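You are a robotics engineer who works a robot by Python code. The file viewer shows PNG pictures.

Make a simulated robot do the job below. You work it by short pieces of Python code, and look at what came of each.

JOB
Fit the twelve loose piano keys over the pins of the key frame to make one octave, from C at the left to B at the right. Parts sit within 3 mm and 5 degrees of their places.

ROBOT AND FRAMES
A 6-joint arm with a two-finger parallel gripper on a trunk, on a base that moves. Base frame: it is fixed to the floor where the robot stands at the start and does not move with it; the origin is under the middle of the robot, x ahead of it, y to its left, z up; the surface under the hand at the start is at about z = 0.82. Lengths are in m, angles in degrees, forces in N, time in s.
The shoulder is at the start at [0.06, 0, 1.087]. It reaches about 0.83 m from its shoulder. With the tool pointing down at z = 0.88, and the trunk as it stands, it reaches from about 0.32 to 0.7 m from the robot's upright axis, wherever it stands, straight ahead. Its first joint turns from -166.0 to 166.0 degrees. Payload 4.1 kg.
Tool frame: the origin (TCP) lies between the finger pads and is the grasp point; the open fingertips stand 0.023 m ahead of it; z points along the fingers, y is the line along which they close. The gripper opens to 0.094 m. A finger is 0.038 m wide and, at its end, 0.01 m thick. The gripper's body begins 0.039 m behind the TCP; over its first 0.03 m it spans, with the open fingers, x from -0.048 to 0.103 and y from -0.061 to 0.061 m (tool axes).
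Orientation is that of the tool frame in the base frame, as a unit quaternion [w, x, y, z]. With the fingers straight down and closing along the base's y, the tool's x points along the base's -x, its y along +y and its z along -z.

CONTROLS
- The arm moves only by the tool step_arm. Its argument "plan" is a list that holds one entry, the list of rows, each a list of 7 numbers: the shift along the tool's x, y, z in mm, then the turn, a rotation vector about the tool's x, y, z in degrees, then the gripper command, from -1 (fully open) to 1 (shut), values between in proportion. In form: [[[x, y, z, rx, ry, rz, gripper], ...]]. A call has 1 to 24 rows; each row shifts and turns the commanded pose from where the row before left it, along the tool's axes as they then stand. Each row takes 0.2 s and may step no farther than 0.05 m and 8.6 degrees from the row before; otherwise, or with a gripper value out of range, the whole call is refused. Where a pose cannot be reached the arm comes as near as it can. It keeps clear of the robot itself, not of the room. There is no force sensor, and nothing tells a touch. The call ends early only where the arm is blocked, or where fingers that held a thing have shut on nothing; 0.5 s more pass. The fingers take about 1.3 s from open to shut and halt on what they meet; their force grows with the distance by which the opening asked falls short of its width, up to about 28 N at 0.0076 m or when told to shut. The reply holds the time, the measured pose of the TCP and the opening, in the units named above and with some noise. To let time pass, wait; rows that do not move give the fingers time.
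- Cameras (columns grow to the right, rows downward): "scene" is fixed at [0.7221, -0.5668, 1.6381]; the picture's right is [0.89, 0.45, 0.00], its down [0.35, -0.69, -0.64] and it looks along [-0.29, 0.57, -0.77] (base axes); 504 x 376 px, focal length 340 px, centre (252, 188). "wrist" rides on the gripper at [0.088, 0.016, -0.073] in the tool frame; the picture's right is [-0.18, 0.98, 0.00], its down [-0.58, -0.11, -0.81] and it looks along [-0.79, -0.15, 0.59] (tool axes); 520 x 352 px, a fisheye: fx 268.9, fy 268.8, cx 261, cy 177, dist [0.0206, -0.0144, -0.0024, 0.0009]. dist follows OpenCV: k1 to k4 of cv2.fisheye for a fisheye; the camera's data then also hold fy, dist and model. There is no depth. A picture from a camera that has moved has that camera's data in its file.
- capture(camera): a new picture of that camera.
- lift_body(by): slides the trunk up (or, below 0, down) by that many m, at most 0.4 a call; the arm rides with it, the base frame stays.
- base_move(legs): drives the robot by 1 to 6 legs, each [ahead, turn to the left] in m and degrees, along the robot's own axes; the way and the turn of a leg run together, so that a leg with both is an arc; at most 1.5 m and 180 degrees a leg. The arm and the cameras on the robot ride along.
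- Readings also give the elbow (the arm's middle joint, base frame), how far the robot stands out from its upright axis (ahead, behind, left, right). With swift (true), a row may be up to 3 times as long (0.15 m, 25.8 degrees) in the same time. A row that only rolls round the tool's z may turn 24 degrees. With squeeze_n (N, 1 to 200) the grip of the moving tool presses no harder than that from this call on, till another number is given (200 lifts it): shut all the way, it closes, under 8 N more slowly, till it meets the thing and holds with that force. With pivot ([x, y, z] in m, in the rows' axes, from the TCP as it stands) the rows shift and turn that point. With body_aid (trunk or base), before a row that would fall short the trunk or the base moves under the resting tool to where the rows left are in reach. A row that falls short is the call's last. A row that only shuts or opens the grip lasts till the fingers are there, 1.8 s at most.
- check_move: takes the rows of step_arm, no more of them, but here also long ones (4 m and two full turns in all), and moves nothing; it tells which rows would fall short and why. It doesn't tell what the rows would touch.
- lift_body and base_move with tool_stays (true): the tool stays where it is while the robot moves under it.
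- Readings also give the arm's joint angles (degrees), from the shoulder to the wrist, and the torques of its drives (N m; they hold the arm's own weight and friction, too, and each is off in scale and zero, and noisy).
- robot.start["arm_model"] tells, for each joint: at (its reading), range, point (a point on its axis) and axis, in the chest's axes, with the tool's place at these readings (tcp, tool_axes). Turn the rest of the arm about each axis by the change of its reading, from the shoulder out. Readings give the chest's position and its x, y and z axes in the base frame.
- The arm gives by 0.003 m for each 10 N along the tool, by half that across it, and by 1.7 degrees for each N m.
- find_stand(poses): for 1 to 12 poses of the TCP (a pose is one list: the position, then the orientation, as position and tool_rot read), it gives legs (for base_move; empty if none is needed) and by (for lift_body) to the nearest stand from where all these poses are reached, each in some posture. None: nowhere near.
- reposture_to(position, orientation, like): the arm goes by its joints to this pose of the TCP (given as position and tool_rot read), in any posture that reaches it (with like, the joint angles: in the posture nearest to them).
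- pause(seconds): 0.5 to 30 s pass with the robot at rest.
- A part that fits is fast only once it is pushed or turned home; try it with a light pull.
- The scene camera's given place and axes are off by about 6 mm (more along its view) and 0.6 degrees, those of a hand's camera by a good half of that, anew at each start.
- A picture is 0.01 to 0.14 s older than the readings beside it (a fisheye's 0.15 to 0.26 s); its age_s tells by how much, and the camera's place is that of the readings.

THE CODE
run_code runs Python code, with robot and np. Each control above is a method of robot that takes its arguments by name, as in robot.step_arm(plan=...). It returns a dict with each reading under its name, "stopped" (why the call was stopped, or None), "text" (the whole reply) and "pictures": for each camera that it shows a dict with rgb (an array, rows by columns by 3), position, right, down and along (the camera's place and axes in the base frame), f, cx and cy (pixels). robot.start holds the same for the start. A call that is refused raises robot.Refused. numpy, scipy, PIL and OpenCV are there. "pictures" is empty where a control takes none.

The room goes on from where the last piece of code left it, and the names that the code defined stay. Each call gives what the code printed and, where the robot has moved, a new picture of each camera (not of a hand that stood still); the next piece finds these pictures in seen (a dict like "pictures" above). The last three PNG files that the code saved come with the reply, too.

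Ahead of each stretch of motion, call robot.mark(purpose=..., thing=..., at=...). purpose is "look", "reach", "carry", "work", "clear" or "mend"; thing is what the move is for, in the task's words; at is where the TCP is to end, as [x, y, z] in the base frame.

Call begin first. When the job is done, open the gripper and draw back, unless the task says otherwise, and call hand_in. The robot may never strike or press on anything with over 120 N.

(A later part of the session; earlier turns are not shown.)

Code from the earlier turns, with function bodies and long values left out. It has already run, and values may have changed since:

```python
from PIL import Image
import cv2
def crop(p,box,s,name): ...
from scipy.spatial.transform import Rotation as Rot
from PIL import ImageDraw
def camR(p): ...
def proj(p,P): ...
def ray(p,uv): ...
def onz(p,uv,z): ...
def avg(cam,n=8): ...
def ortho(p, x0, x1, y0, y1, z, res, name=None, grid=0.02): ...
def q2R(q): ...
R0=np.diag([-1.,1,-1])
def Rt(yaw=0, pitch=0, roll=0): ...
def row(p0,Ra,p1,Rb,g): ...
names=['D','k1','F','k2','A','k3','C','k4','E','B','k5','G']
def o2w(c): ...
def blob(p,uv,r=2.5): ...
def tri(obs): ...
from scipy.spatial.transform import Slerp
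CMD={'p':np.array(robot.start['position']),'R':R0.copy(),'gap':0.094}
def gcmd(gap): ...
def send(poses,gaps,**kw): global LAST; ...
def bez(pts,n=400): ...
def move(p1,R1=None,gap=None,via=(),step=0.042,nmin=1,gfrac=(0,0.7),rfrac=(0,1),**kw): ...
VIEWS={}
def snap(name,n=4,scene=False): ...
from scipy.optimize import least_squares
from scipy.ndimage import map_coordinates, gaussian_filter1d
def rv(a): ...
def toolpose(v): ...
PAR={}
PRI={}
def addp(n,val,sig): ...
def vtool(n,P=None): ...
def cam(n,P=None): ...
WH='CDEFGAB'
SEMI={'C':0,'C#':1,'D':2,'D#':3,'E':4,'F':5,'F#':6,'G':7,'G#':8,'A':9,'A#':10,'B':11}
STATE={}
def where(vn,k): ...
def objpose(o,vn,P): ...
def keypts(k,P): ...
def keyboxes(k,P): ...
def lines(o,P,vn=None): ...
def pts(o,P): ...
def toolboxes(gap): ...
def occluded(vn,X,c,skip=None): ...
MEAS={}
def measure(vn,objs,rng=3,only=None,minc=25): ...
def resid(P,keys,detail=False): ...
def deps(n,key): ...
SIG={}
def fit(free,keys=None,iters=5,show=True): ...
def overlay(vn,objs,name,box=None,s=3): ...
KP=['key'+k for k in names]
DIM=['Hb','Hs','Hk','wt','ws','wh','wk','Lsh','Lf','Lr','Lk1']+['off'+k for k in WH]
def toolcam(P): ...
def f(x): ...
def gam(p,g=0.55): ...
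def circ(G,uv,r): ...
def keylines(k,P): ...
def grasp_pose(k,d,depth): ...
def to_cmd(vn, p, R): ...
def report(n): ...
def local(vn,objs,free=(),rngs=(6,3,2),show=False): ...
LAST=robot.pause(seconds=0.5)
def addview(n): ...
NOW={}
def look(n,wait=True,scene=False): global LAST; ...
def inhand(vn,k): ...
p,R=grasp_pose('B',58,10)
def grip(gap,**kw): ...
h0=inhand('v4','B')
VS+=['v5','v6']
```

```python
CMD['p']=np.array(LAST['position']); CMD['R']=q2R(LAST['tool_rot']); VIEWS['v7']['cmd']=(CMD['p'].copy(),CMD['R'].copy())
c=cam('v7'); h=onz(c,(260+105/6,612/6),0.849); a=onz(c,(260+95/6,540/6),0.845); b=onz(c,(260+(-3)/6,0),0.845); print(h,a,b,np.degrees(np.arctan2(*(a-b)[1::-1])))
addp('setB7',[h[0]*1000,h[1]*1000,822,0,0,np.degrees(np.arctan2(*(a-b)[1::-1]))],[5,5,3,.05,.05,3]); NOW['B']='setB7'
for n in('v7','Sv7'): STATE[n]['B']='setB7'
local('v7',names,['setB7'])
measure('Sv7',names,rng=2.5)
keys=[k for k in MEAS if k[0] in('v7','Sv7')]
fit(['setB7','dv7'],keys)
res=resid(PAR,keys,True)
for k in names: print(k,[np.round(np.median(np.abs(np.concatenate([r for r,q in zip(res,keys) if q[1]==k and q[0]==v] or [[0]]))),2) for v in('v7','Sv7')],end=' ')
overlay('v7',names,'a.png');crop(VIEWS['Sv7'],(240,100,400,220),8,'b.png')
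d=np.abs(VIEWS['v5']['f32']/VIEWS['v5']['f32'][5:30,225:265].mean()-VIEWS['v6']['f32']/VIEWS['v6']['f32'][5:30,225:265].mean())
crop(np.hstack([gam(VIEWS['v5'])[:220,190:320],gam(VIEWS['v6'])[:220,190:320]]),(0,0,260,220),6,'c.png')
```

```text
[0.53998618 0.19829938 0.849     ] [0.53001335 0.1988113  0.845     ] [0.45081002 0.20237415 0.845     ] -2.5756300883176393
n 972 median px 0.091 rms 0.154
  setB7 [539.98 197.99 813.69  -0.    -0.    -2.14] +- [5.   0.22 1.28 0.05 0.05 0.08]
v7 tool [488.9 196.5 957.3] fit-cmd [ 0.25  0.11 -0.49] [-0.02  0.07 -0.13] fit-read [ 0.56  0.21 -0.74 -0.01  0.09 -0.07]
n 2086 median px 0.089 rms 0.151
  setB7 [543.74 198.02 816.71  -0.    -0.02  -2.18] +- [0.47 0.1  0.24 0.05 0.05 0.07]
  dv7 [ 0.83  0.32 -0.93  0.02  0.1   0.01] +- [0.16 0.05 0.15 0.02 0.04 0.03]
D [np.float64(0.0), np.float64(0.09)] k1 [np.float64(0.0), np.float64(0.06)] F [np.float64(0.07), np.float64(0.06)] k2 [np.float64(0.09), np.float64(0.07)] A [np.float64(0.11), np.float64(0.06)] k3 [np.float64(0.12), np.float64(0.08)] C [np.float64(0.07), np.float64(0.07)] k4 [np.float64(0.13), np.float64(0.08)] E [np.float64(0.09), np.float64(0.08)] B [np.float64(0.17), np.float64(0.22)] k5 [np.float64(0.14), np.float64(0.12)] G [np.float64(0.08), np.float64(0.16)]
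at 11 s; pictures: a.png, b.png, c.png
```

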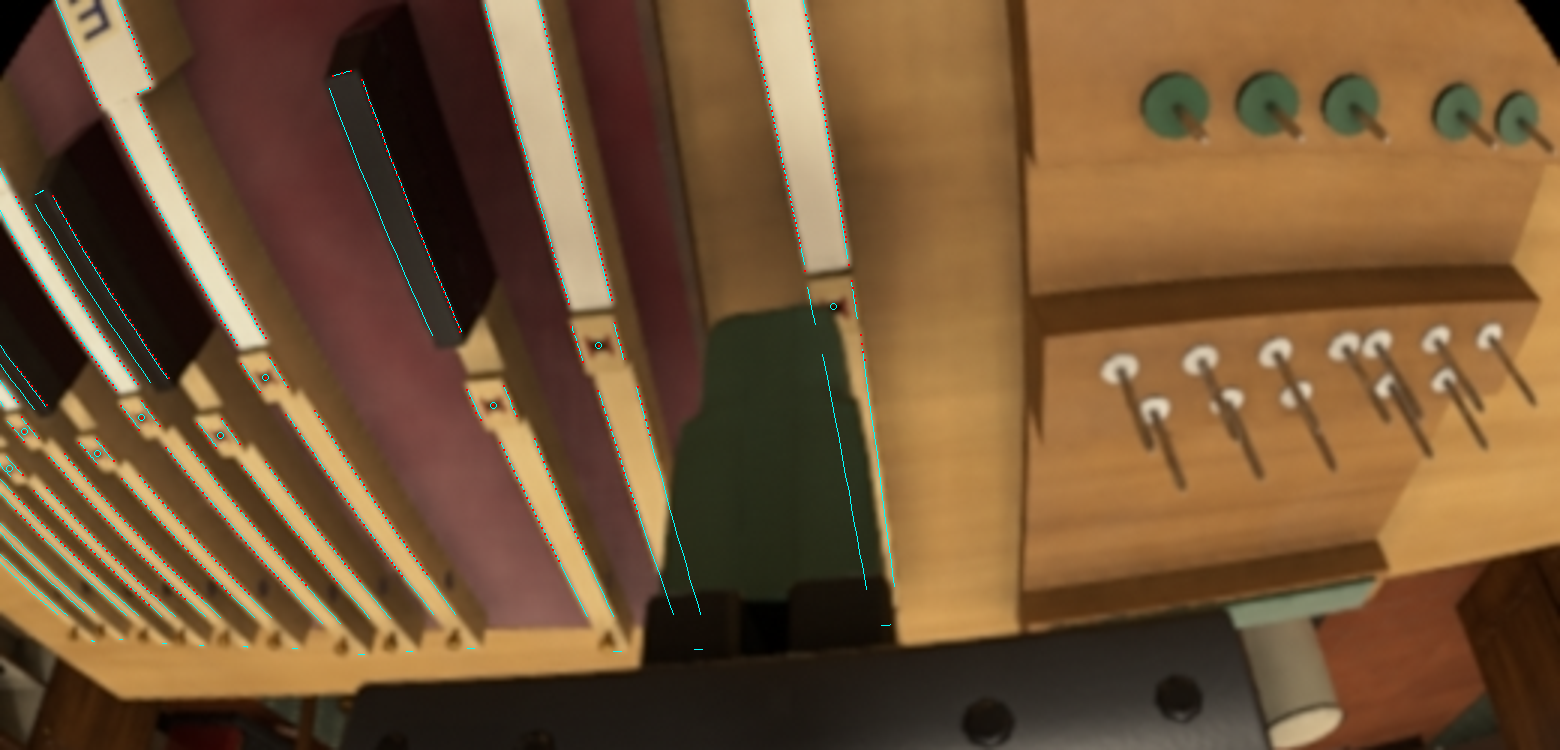

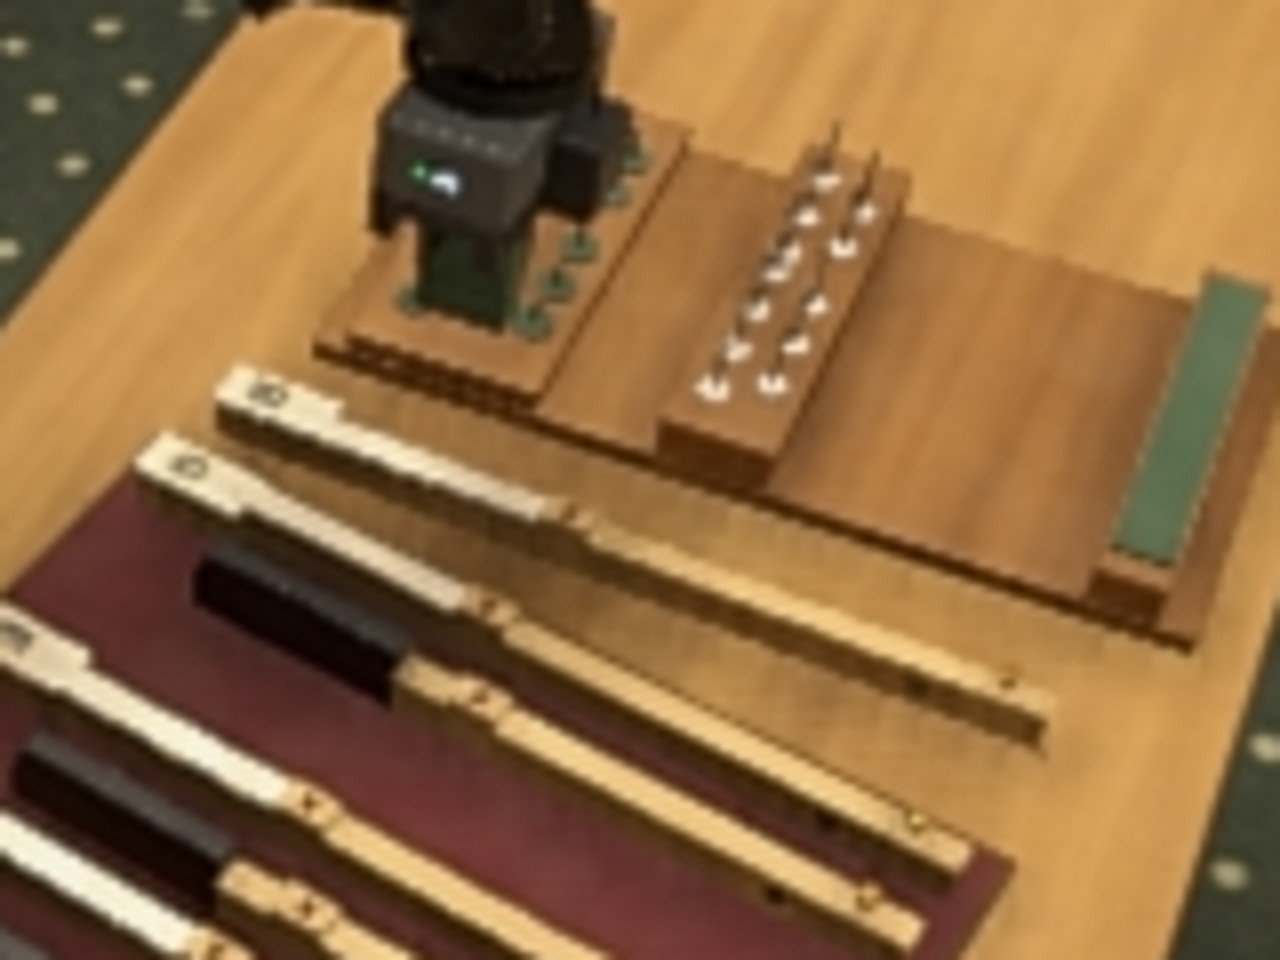

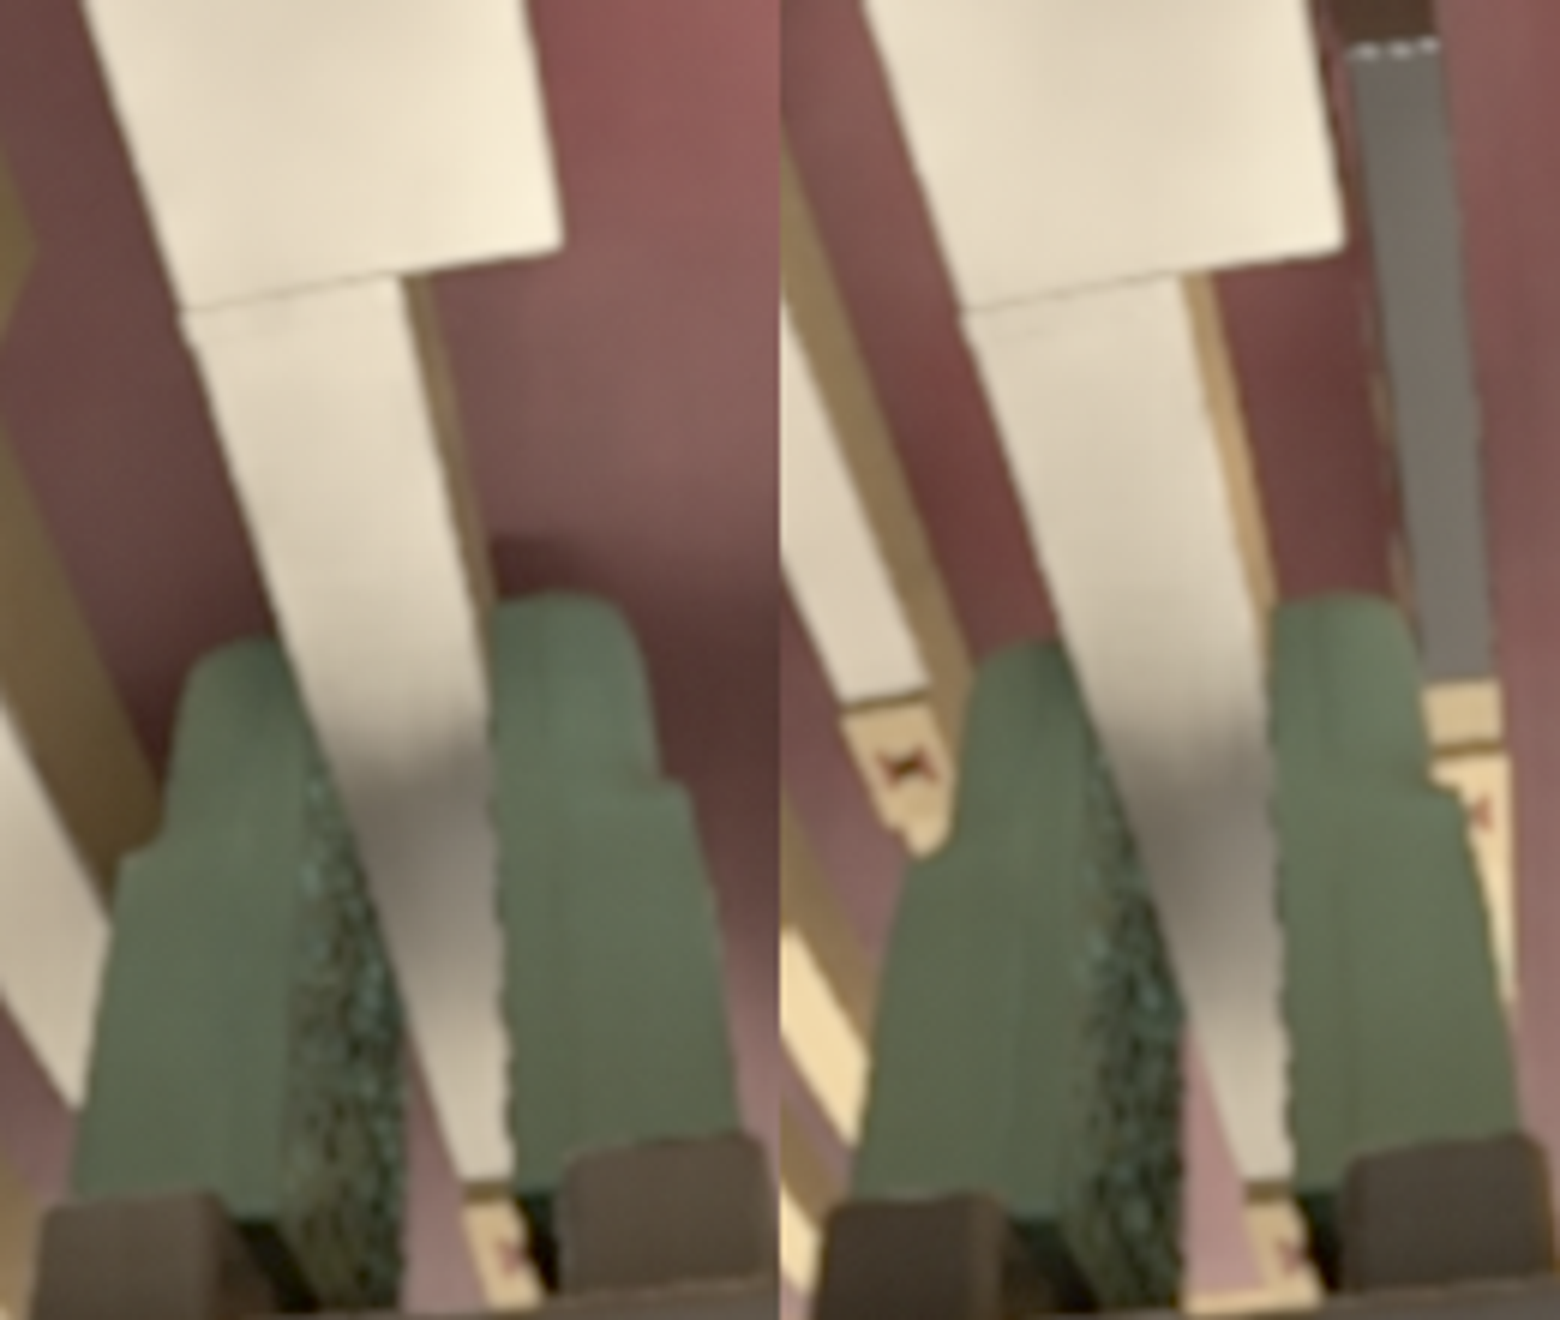

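```python
addp('frame',[575,358.5,853.5,0.2],[10,10,5,2])
FD=[('f_p',13.708,.05),('f_dk',21,2),('f_kf',84,5),('f_wf',134,5),('f_gz',7,3),('f_bu',15,3),('f_bw',1.7,1.5),('f_base',22,3),('f_W',203,5),('f_ru',168,6),('f_rw',3,4),('f_pin',37,4),('f_fz',11,3),('f_rw_',6,1),('f_rg',9,1)]
for n,v,s in FD: addp(n,v,s)
def piny(k,P): return (5.5-SEMI[k])*P['f_p'][0]
def framepts(P):
    g=lambda n:P[n][0]; D={}
    for k in SEMI:
        b='#' in k; D['pw'+k]=(g('f_dk')*b,piny(k,P),0)
        D['pg'+k]=(-g('f_kf'),piny(k,P),-g('f_gz')) if b else (-g('f_wf'),(3-WH.index(k))*g('f_p')*12/7,-g('f_gz'))
    return D
def framelines(P):
    g=lambda n:P[n][0]; W=g('f_W')/2; u=-g('f_bu'); L={}
    for i,(a,b) in enumerate(((-W+4,-35),(-33,33),(35,W-4))):
        L['rt%d'%i]=((u,a,-g('f_bw')),(u,b,-g('f_bw')),(-1,0,0),1)
        L['rb%d'%i]=((u,a,-g('f_base')),(u,b,-g('f_base')),(0,0,1),1)
        L['qb%d'%i]=((g('f_ru'),a,-g('f_base')),(g('f_ru'),b,-g('f_base')),(0,0,1),1)
    for k in SEMI:
        x=g('f_dk')*('#' in k); L['pin'+k]=((x,piny(k,P),9),(x,piny(k,P),g('f_pin')-4),(0,1,0),3)
    return L
def frameboxes(P):
    g=lambda n:P[n][0]; return []
def pin_near(c,uv,skip=None,margin=1.5):
    p,R=objpose('frame','',PAR); bad=np.zeros(len(uv),bool)
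    for n,a in framepts(PAR).items():
        if n==skip: continue
        h=PAR['f_pin'][0]+1 if n[1]=='w' else 22
        A=p+R@np.array(a)/1000; a2=proj(c,A); b2=proj(c,A+[0,0,h/1000]); r=0.0019*c['f']/np.linalg.norm(A-c['position'])
        t=np.clip((uv-a2)@(b2-a2)/((b2-a2)@(b2-a2)),0,1); bad|=np.linalg.norm(uv-a2-t[:,None]*(b2-a2),axis=1)<r+margin
    return bad
def inimg(vn,c,uv):
    Hh,Ww=c['rgb'].shape[:2]; ok=(uv[:,0]>3)&(uv[:,0]<Ww-4)&(uv[:,1]>2)&(uv[:,1]<Hh-4)
    return ok&(np.hypot(uv[:,0]-261,uv[:,1]-177)<290) if vn[0]!='S' else ok
def mframe(vn,rng=3):
    c=cam(vn); lin=(c['f32']/255)**2.2*255; p,R=objpose('frame',vn,PAR)
    if vn[0]!='S': measure(vn,['frame'],rng=rng,only=['rt','rb','qb'],minc=15)
    for ln,(a,b,nr,pol) in framelines(PAR).items():
        if pol!=3 or vn[0]=='S': continue
        MEAS.pop((vn,'frame',ln),None)
        A=p+R@np.array(a)/1000;B=p+R@np.array(b)/1000; X=A+(B-A)*np.linspace(0,1,14)[:,None]; uv=proj(c,X); t=uv[-1]-uv[0]; t/=np.linalg.norm(t); nn=np.array([-t[1],t[0]])
        ok=inimg(vn,c,uv)&~pin_near(c,uv,'pw'+ln[3:],4.5)
        for dy in(-.004,0,.004): ok&=~occluded(vn,X+[0,dy,0],c)
        bg=onz(c,uv,p[2]); 
        for n,q in framepts(PAR).items(): ok&=np.linalg.norm(bg-(p+R@np.array(q)/1000),axis=1)>0.012
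        s=np.arange(-rng-5,rng+5.01,.25); out=[]
        for u in uv[ok]:
            q=u+s[:,None]*nn; pr=map_coordinates(lin[...,0],[q[:,1],q[:,0]],order=1,mode='nearest'); sm=gaussian_filter1d(pr,3)
            i=np.argmin(np.where(np.abs(s)<=rng,sm,1e9))
            if abs(s[i])>=rng-.01: continue
            l,r_=pr[i-16],pr[i+16]
            if sm[i]>0.75*min(l,r_) or max(l,r_)>1.4*min(l,r_): continue
            w=np.clip(1-pr[i-16:i+17]/np.linspace(l,r_,33)-0.1,0,0.35); out.append(u+nn*(w*s[i-16:i+17]).sum()/w.sum())
        if len(out)>2: MEAS[(vn,'frame',ln)]=dict(type='l',uv=np.array(out),n=np.tile(nn,(len(out),1)),pol=3,sig=0.2)
    for n,a in framepts(PAR).items():
        MEAS.pop((vn,'frame',n),None); wh=n[1]=='w'; r0=PAR['f_rw_' if wh else 'f_rg'][0]; C0=p+R@np.array(a)/1000; C=C0.copy()
        mmpx=np.linalg.norm(C-c['position'])*1000/c['f']; an=np.linspace(0,2*np.pi,40,endpoint=False); D=np.stack([np.cos(an),np.sin(an),0*an],1); good=False
        for rg in(min(rng*mmpx*1.2,3.5),max(1.2,.7*mmpx)):
            X=C+D*r0/1000; uv=proj(c,X); good=False
            ok=inimg(vn,c,uv)&~pin_near(c,uv,None,1.2 if vn[0]!='S' else .3)&~occluded(vn,X+D*.0015,c)&~occluded(vn,X-D*.0015,c)
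            for n2,q in framepts(PAR).items():
                if n2!=n and n2[1]==n[1]: ok&=np.linalg.norm(X-(C-C0)-(p+R@np.array(q)/1000),axis=1)>(r0+2.5)/1000
            if ok.sum()<17: break
            s=np.arange(-rg-2.5*mmpx,rg+2.5*mmpx,mmpx/4); E=[]
            for d in D[ok]:
                q=proj(c,C+d*(r0+s[:,None])/1000); smp=lambda ch:map_coordinates(lin[...,ch],[q[:,1],q[:,0]],order=1,mode='nearest')
                tc=(c['position']-C)[:2]; near=d[:2]@tc/np.linalg.norm(tc)
                if wh: pr=smp(2)
                elif near<0.05: pr=-smp(0)
                elif near>0.5: pr=smp(1)
                else: continue
                dd=-gaussian_filter1d(pr,2,order=1); i=np.argmax(np.where(np.abs(s)<=rg,dd,-1e9))
                if dd[i]<=0 or dd[i]<dd[i-1] or dd[i]<dd[i+1]: continue
                w=np.clip(dd[i-8:i+9]-.35*dd[i],0,None); E.append(d[:2]*(r0+(w*s[i-8:i+9]).sum()/w.sum()))
            if len(E)<14: break
            E=np.array(E); so=least_squares(lambda x:np.r_[np.linalg.norm(E-x[:2],axis=1)-x[2],(x[2]-r0)*1.0],[0,0,r0],loss='cauchy',f_scale=0.25*mmpx)
            C=C+np.r_[so.x[:2],0]/1000; good=np.median(np.abs(so.fun))<0.3*mmpx
        if good: MEAS[(vn,'frame',n)]=dict(type='p',uv=proj(c,C),sig=(0.15 if wh else 0.2)*(2 if vn[0]=='S' else 1)*(1.5 if len(E)<24 else 1),r=so.x[2])
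FP=['frame','f_dk','f_kf','f_wf','f_gz','f_bu','f_bw','f_base','f_ru']
for rg in(4,3,2):
    for vn in('S0','Sv7','v6','v7'): mframe(vn,rg)
    fit(FP,[k for k in MEAS if k[1]=='frame'],show=rg==2)
print([(k[2],round(m['r'],2)) for k,m in MEAS.items() if k[0]=='v7' and 'r' in m])
overlay('v7',['frame'],'a.png',(330,0,520,220),7);overlay('S0',['frame'],'b.png',(272,100,412,190),10)
```

```text
n 334 median px 0.051 rms 0.144
  frame [574.31 358.36 854.12   0.16] +- [0.15 0.12 0.15 0.04]
  f_dk [21.01] +- [0.13]
  f_kf [83.89] +- [0.15]
  f_wf [135.14] +- [1.31]
  f_gz [7.92] +- [0.16]
  f_bu [15.34] +- [0.53]
  f_bw [1.03] +- [0.56]
  f_base [22.89] +- [0.62]
  f_ru [163.42] +- [1.23]
[('pwC', np.float64(5.52)), ('pwC#', np.float64(6.05)), ('pgC#', np.float64(9.19)), ('pwD', np.float64(5.67)), ('pgD#', np.float64(9.17)), ('pwE', np.float64(5.67)), ('pwF', np.float64(5.66)), ('pwF#', np.float64(5.8)), ('pgF#', np.float64(9.18)), ('pwG', np.float64(5.69)), ('pwG#', np.float64(6.01)), ('pgG#', np.float64(9.18)), ('pwA', np.float64(5.6)), ('pwA#', np.float64(5.96)), ('pgA#', np.float64(9.13)), ('pwB', np.float64(5.64))]
at 11 s; pictures: a.png, b.png
```

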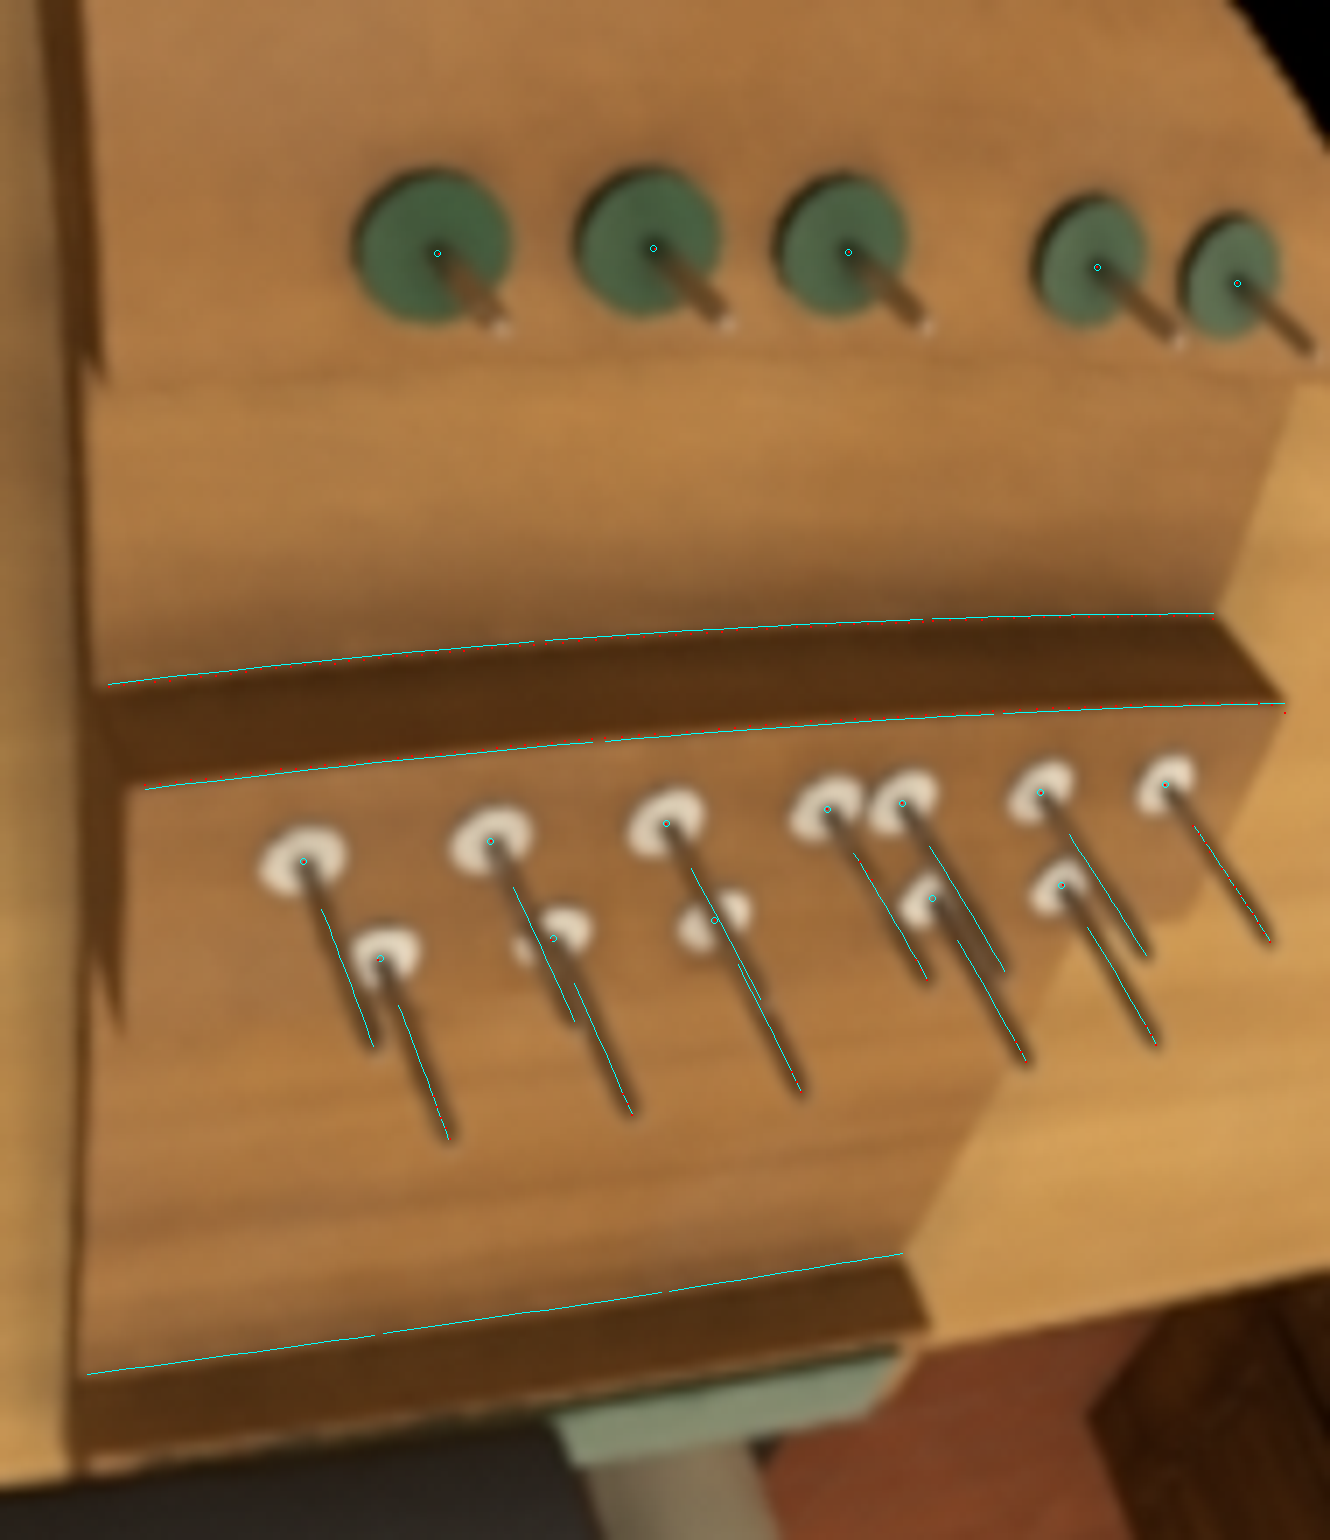

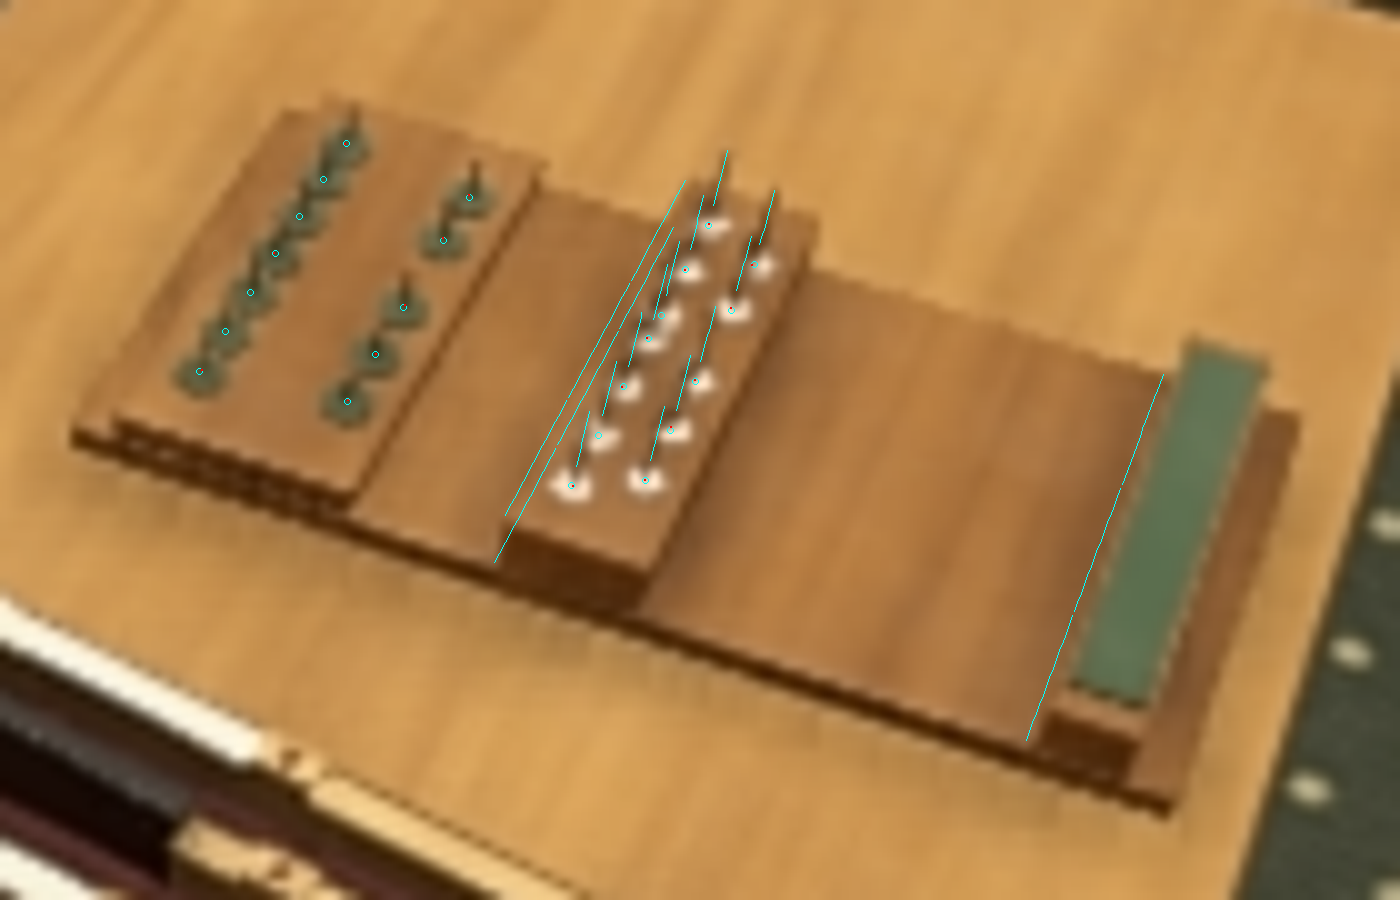

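```python
VS+=['v7','Sv7']
def gfit(extra=(),show=True):
    vs=[v for v in VS]; keys=[k for k in MEAS if k[0] in vs]
    ex=sorted({w for v in vs for w in STATE.get(v,{}).values()})
    fit(KP+['mount','scene','zmat','bias']+['d'+v for v in vs if v[0]!='S']+DIM+FP+ex+list(extra),keys,show=show)
for vn in('v5','v6'): measure(vn,names,rng=2)
gfit(['f_p'],show=['mount','scene','zmat','bias','f_p','handB','setB7']+FP+DIM[:11])
for n in VS:
    if n[0]!='S': report(n)
def planeview(vn,o,org,du,dv,ur,vr,res,name=None,g=0.6):
    c=cam(vn); p,R=objpose(o,vn,PAR); us=np.arange(*ur,res); vs=np.arange(vr[1],vr[0],-res); U,V=np.meshgrid(us,vs)
    X=p+(np.array(org)+U[...,None]*np.array(du)+V[...,None]*np.array(dv))@R.T/1000; uv=proj(c,X).astype(np.float32)
    I=Image.fromarray(cv2.remap(gam(c,g),uv[...,0],uv[...,1],cv2.INTER_CUBIC)); d=ImageDraw.Draw(I)
    for v in range(int(np.ceil(vr[0]/5)*5),int(vr[1]),5): r=(vr[1]-v)/res; d.line([(0,r),(25,r)],fill=(0,255,255)); d.line([(I.width/2,r),(I.width/2+15,r)],fill=(0,255,255)); d.text((27,r-5),str(v),fill=(0,255,255))
    for u in range(int(np.ceil(ur[0]/10)*10),int(ur[1]),10): q=(u-ur[0])/res; d.line([(q,0),(q,10)],fill=(0,255,255)); d.text((q-8,12),str(u),fill=(0,255,255))
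    if name: I.save(name)
    return np.array(I)
ims=[planeview('v4','E',(0,6.25,0),(1,0,0),(0,0,1),(-130,20),(-8,40),.125),planeview('v4','G',(0,-6.25,0),(1,0,0),(0,0,1),(-130,20),(-8,40),.125),planeview('v4','k4',(0,5.5,0),(1,0,0),(0,0,1),(-140,10),(-8,40),.125,g=.4)]
Image.fromarray(np.vstack(ims)).save('a.png')
planeview('S0','frame',(0,-101,0),(1,0,0),(0,0,1),(-170,220),(-45,25),.25,'b.png',1)
crop(gam(VIEWS['v4'],.4),(320,10,420,220),6,'c.png')
```

```text
n 11250 median px 0.085 rms 0.184
  mount [ 4.15 -0.72 -1.77 -0.12 -0.27 -0.12] +- [0.24 0.21 0.25 0.04 0.04 0.07]
  scene [ 1.84  0.71 -0.39  0.15  0.19  0.15] +- [1.32 1.   1.11 0.05 0.05 0.08]
  zmat [825.07] +- [0.38]
  bias [0.41 0.34] +- [0.01 0.01]
  f_p [13.7] +- [0.03]
  handB [ 58.19   0.   -36.69  -0.01   0.02   0.01] +- [0.24 0.18 0.19 0.19 0.13 0.07]
  setB7 [543.76 197.83 816.71  -0.    -0.01  -2.13] +- [0.63 0.39 0.46 0.05 0.05 0.1 ]
  frame [574.21 358.13 854.41   0.17] +- [0.58 0.56 0.44 0.09]
  f_dk [21.02] +- [0.14]
  f_kf [83.85] +- [0.2]
  f_wf [135.02] +- [1.33]
  f_gz [7.95] +- [0.18]
  f_bu [14.98] +- [0.71]
  f_bw [1.41] +- [0.75]
  f_base [23.34] +- [0.83]
  f_ru [164.35] +- [1.53]
  Hb [26.79] +- [0.04]
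  Hs [21.7] +- [0.06]
  Hk [34.58] +- [0.03]
  wt [12.41] +- [0.03]
  ws [12.54] +- [0.05]
  wh [22.24] +- [0.04]
  wk [9.22] +- [0.03]
  Lsh [108.94] +- [0.14]
  Lf [158.51] +- [0.2]
  Lr [200.46] +- [0.32]
  Lk1 [120.96] +- [0.17]
v0 tool [ 378.3 -261.1 1071. ] fit-cmd [ 0.11 -0.11 -0.63] [ 0.02 -0.06 -0.04] fit-read [-0.14 -0.52 -0.43  0.02 -0.06 -0.04]
v1 tool [ 409.3 -113.6 1023.1] fit-cmd [-2.67 -3.6   3.13] [-0.38  0.05  0.12] fit-read [ 0.98 -0.99  0.92 -0.18 -0.12  0.23]
v2 tool [443.1  10.  954.6] fit-cmd [-4.93 -4.96 -0.38] [-0.17  0.39 -0.  ] fit-read [-0.86 -0.67 -0.13 -0.19  0.31 -0.02]
v3b tool [463.4  56.8 891.4] fit-cmd [-0.72  0.23 -2.36] [-0.04 -0.08  0.05] fit-read [ 0.19 -0.17  0.49 -0.02 -0.08 -0.02]
v4 tool [459.4  52.9 861.9] fit-cmd [-1.18 -0.73 -2.16] [ 0.   -0.07 -0.06] fit-read [-0.35  0.32  0.34  0.04 -0.02  0.09]
v5 tool [459.4  53.  861.9] fit-cmd [-1.19 -0.62 -2.08] [-0.01 -0.07 -0.05] fit-read [-0.35  0.34  0.41  0.04 -0.02  0.1 ]
v6 tool [464.3  73.6 949.4] fit-cmd [-1.29 -0.    0.41] [ 0.    0.12 -0.22] fit-read [ 0.19  0.25 -0.34  0.01  0.07 -0.04]
v7 tool [488.8 196.2 957.6] fit-cmd [ 0.16 -0.22 -0.18] [-0.04  0.04 -0.15] fit-read [ 0.47 -0.12 -0.43 -0.03  0.06 -0.09]
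at 11 s; pictures: a.png, b.png, c.png
```

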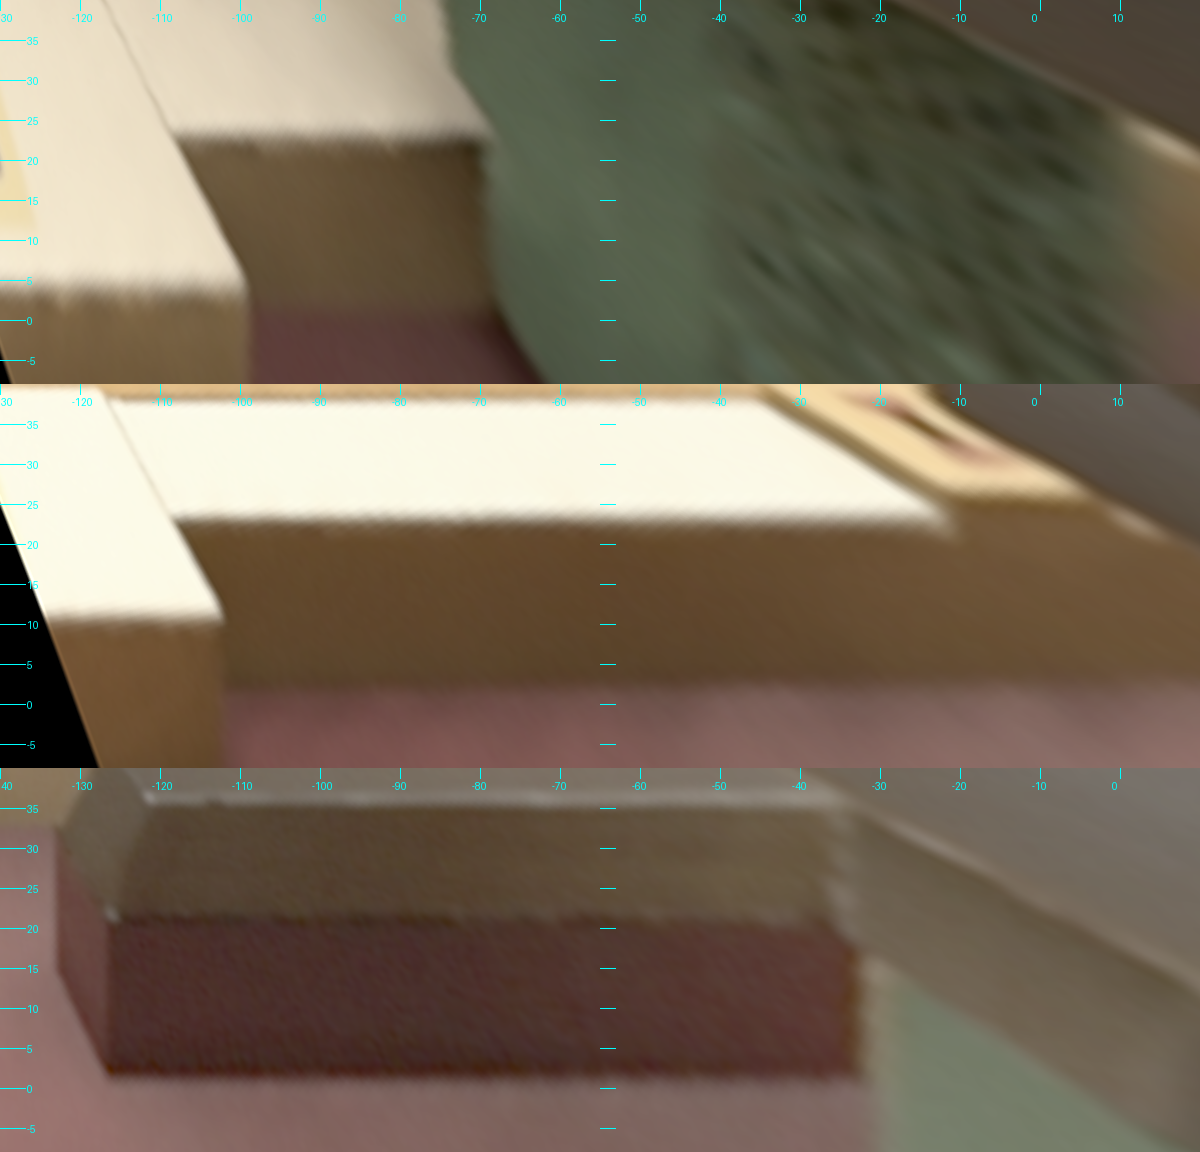

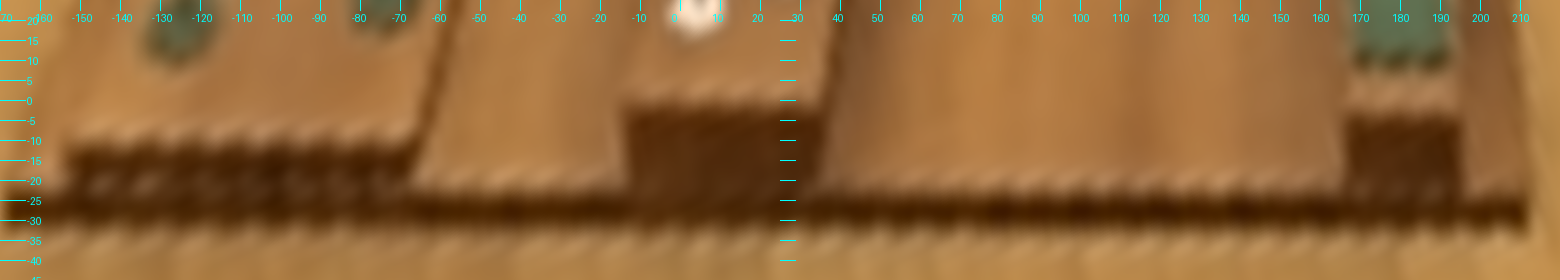

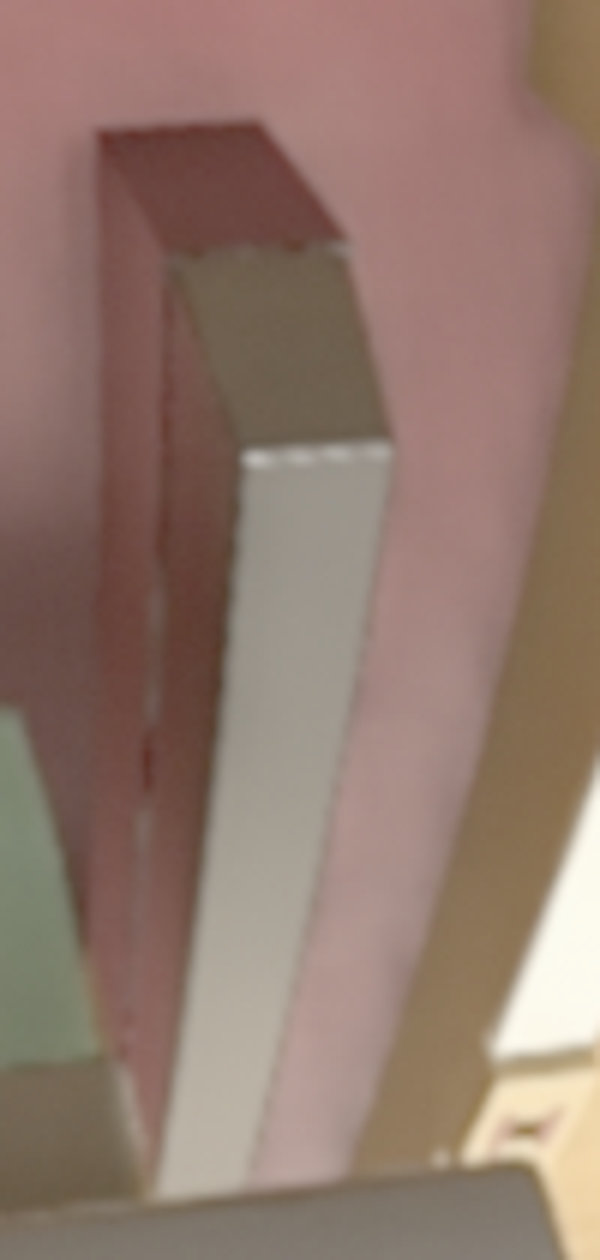

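```python
W0B=1.8  # key bottom in model coordinates
def grasp_pose(k,d,depth,vn):
    p,R=objpose(k,vn,PAR); H=PAR['Hw' if k in WH else 'Hk'][0]
    return p+R@np.array([-d,0,H-depth+23])/1000,R@R0
def move(p1,R1=None,gap=None,via=(),step=0.04,nmin=1,gfrac=0,rfrac=(0,1),ramp=0.4,path=None,**kw):
    R1=CMD['R'] if R1 is None else R1; gap=CMD['gap'] if gap is None else gap
    C=bez([CMD['p']]+list(via)+[p1]) if path is None else path; s=np.r_[0,np.cumsum(np.linalg.norm(np.diff(C,axis=0),axis=1))]; L=s[-1]
    ang=np.degrees(Rot.from_matrix(CMD['R'].T@R1).magnitude())
    n=min(24,max(nmin,int(np.ceil(L/step/(1-ramp))),int(np.ceil(ang/4))))
    u=(np.arange(n)+0.5)/n; v=np.sin(np.pi/2*np.minimum(1,np.minimum(u,1-u)/ramp))**2; f=np.cumsum(v)/v.sum()
    sl=Slerp([0,1],Rot.from_matrix([CMD['R'],R1]))
    poses=[(np.array([np.interp(x*L,s,C[:,i]) for i in range(3)]),sl(np.clip((x-rfrac[0])/(rfrac[1]-rfrac[0]),0,1)).as_matrix()) for x in f]
    r=send(poses,[gap if x>=gfrac else CMD['gap'] for x in f],**kw)
    if r['stopped']:
        CMD['p']=np.array(r['position']); CMD['R']=q2R(r['tool_rot']); raise RuntimeError(r['stopped'])
    return r
def local(vn,objs=names,free=(),rngs=(6,3,2),frame=True,quiet=False):
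    for rg in rngs:
        measure(vn,objs,rng=rg)
        if frame: mframe(vn,rg)
        fit(['d'+vn]+list(free),[k for k in MEAS if k[0]==vn],show=(list(free) if rg==rngs[-1] and not quiet else False))
    if not quiet: report(vn); print('   sd',SIG['d'+vn].round(2))
p,R=grasp_pose('B',30,17,'v7')
robot.mark(purpose='mend',thing='B key',at=p.round(4).tolist())
pc,Rc=to_cmd('v7',p,R); pc[2]+=0.0015
move(pc,Rc,0.03,via=[pc+[0,0,0.09],pc+[0,0,0.05]],step=0.03)
look('v8'); local('v8',free=['setB7']); print(inhand('v8','B').round(2))
overlay('v8',names+['frame'],'a.png')
```

```text
t 13.0 n 7 stop None pos [0.514, 0.2007, 0.8458] err mm [ 0.4  1.5 -2.1] rot err [-0.27  0.05  0.15] gap 0.03 tq [-0.15, -20.17, -0.83, -6.26, -0.01, -0.04, -0.08]
n 352 median px 0.147 rms 0.353
  setB7 [539.98 198.19 817.03   0.     0.    -2.06] +- [5.   0.21 0.32 0.05 0.05 0.07]
v8 tool [514.1 200.8 846.5] fit-cmd [ 0.5   1.65 -1.39] [-0.17 -0.05  0.01] fit-read [ 0.21 -0.31  0.75  0.01 -0.   -0.09]
   sd [0.05 0.06 0.04 0.01 0.05 0.03]
[ 25.89  -1.68 -29.52   0.12   0.11  -0.09]
at 14 s; pictures: scene, wrist, a.png
```

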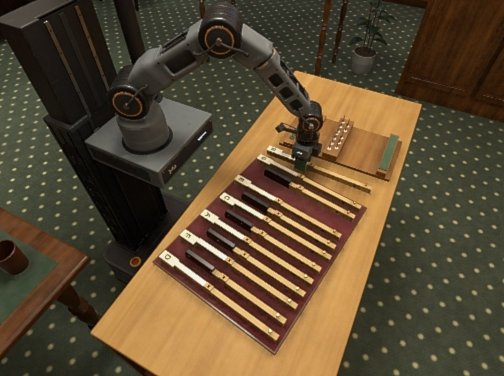

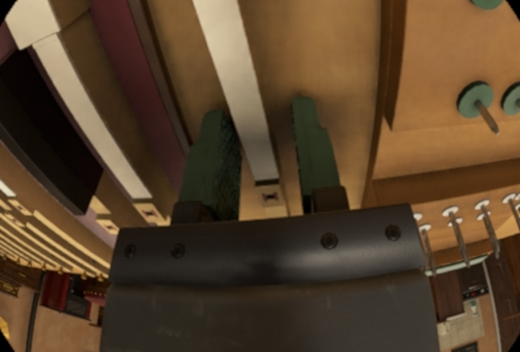

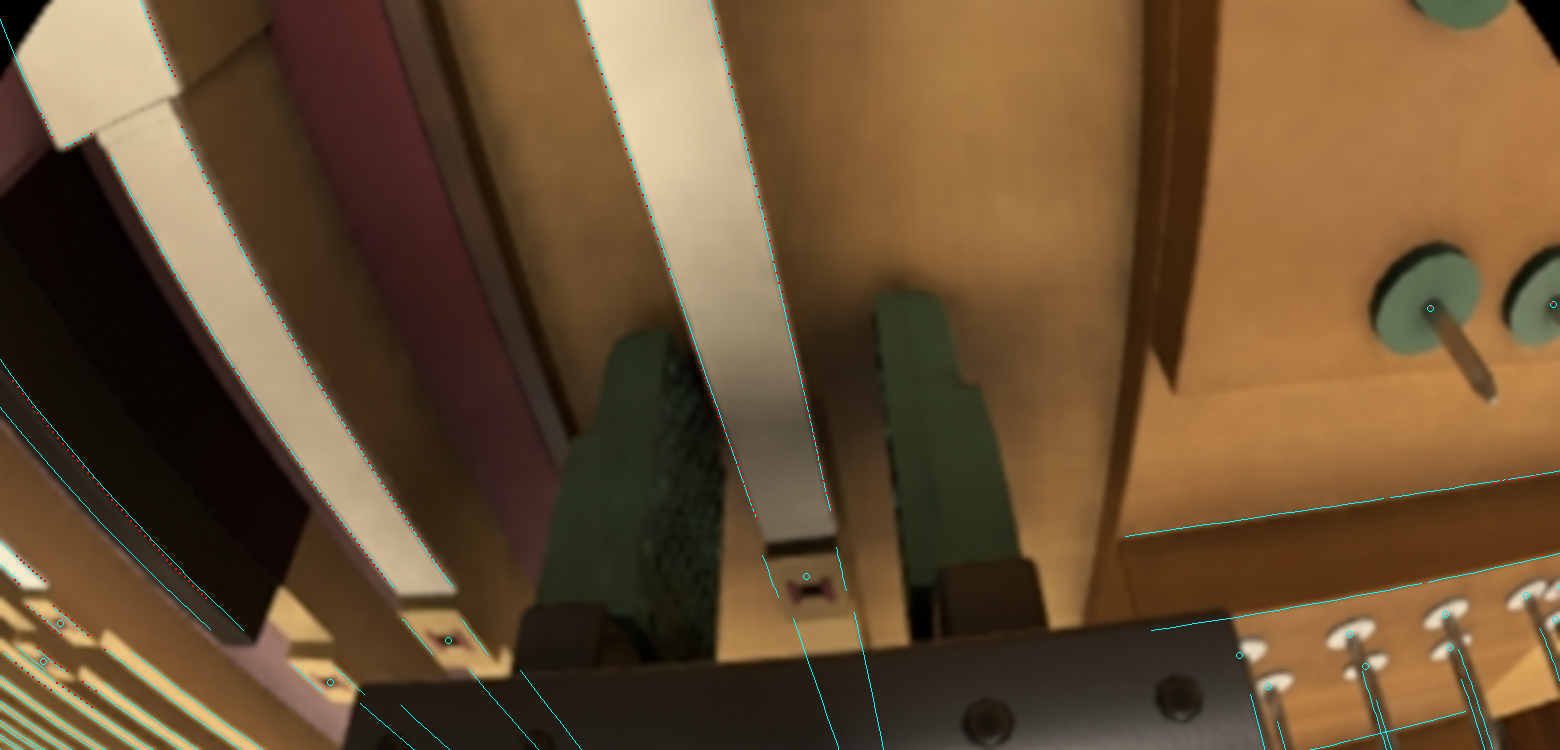

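```python
_kl2=keylines
def keylines(k,P):
    L=_kl2(k,P); g=lambda n:P[n][0]
    H=g('Hw') if k in WH else g('Hs')
    L['bf']=((-g('Lb'),-4.5,g('Hb')),(-g('Lb'),4.5,g('Hb')),(-.7,0,-.7),1)
    L['bb']=((-g('Lb'),-4.5,H),(-g('Lb'),4.5,H),(0,0,1),1)
    return L
def keyboxes(k,P):
    g=lambda n:P[n][0]
    B=[((-g('Lb')+2.2,-6.2,2),(g('Lb'),6.2,g('Hb'))),((-40,-6.2,2),(g('Lr')-(0 if k in WH else 21),6.2,g('Hs')-(0 if k in WH else 2.2)))]
    if k in WH: B+=[((-g('Lsh'),-6.2,2),(-16,6.2,g('Hw'))),((-g('Lf'),g('off'+k)-11.1,2),(-g('Lsh'),g('off'+k)+11.1,g('Hw')))]; B[1]=((0,-6.2,2),B[1][1])
    else: B+=[((-g('Lk1'),-4.7,2),(-g('Lk2'),4.7,g('Hk'))),((-126,-6.2,2),(-33,6.2,g('Hs')))]
    return B
def toolboxes(gap):
    h=gap*500
    return [((-19,h+.1,-60),(19,h+11,23.5)),((-19,-h-11,-60),(19,-h-.1,23.5)),((-20,h+1,-60),(20,h+14,6)),((-20,-h-14,-60),(20,-h-1,6)),((-24,h+3,-60),(24,h+16,-22)),((-24,-h-16,-60),(24,-h-3,-22)),((-50,-50,-200),(26,50,-39))]
for it in range(2):
    for vn in('v3b','v4','v5','v8'): measure(vn,names,rng=3,minc=18)
    mframe('v8',2)
    if 'v8' not in VS: VS.append('v8'); DIM.append('Lb')
    gfit(['f_p'],show=['mount','Lb','setB7','f_p']+FP)
report('v8'); h0=inhand('v8','B'); print(h0.round(2))
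overlay('v8',names+['frame'],'a.png')
grip(0.0)
addp('handB2',[h0[0],0,h0[2],0,h0[4],0],[.2,.2,.2,.2,.15,.1]); NOW['B']='handB2'
look('v9',wait=False); local('v9',free=['handB2']); overlay('v9',names+['frame'],'b.png')
```

```text
n 12932 median px 0.091 rms 0.203
  mount [ 4.18 -0.73 -1.87 -0.11 -0.33 -0.08] +- [0.23 0.21 0.2  0.04 0.04 0.06]
  Lb [11.25] +- [0.06]
  setB7 [543.83 197.83 816.7   -0.    -0.01  -2.12] +- [0.61 0.34 0.36 0.05 0.05 0.08]
  f_p [13.72] +- [0.02]
  frame [574.42 358.42 854.45   0.18] +- [0.51 0.49 0.34 0.08]
  f_dk [21.03] +- [0.11]
  f_kf [83.95] +- [0.17]
  f_wf [135.16] +- [1.33]
  f_gz [8.25] +- [0.12]
  f_bu [14.86] +- [0.16]
  f_bw [1.73] +- [0.12]
  f_base [23.37] +- [0.15]
  f_ru [165.11] +- [0.55]
n 12904 median px 0.091 rms 0.201
  mount [ 4.19 -0.73 -1.86 -0.11 -0.34 -0.08] +- [0.23 0.21 0.2  0.04 0.04 0.06]
  Lb [11.28] +- [0.06]
  setB7 [544.71 197.8  816.87  -0.    -0.01  -2.12] +- [0.43 0.34 0.34 0.05 0.05 0.07]
  f_p [13.73] +- [0.02]
  frame [574.46 358.45 854.4    0.18] +- [0.51 0.49 0.34 0.08]
  f_dk [21.1] +- [0.11]
  f_kf [83.97] +- [0.17]
  f_wf [135.14] +- [1.33]
  f_gz [8.27] +- [0.12]
  f_bu [14.84] +- [0.17]
  f_bw [1.74] +- [0.13]
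  f_base [23.39] +- [0.15]
  f_ru [165.28] +- [0.55]
v8 tool [514.2 200.8 846.3] fit-cmd [ 0.63  1.63 -1.56] [-0.19 -0.05  0.06] fit-read [ 0.34 -0.33  0.58 -0.02 -0.   -0.05]
[ 30.49  -1.9  -29.51   0.15   0.1   -0.19]
t 14.3 n 1 stop None pos [0.5141, 0.2008, 0.846] err mm [ 0.5  1.6 -1.9] rot err [-0.16 -0.06  0.15] gap 0.0124 tq [-0.54, -19.01, -0.51, -5.96, -0.09, -0.02, -0.08]
n 660 median px 0.09 rms 0.209
  handB2 [ 30.44  -0.11 -29.52   0.05   0.11   0.01] +- [0.15 0.11 0.13 0.18 0.13 0.06]
v9 tool [514.2 200.8 846.4] fit-cmd [ 0.63  1.67 -1.48] [-0.2  -0.05  0.04] fit-read [ 0.28 -0.33  0.65 -0.03  0.01 -0.06]
   sd [0.03 0.04 0.02 0.01 0.02 0.02]
at 14 s; pictures: scene, wrist, a.png, b.png
```

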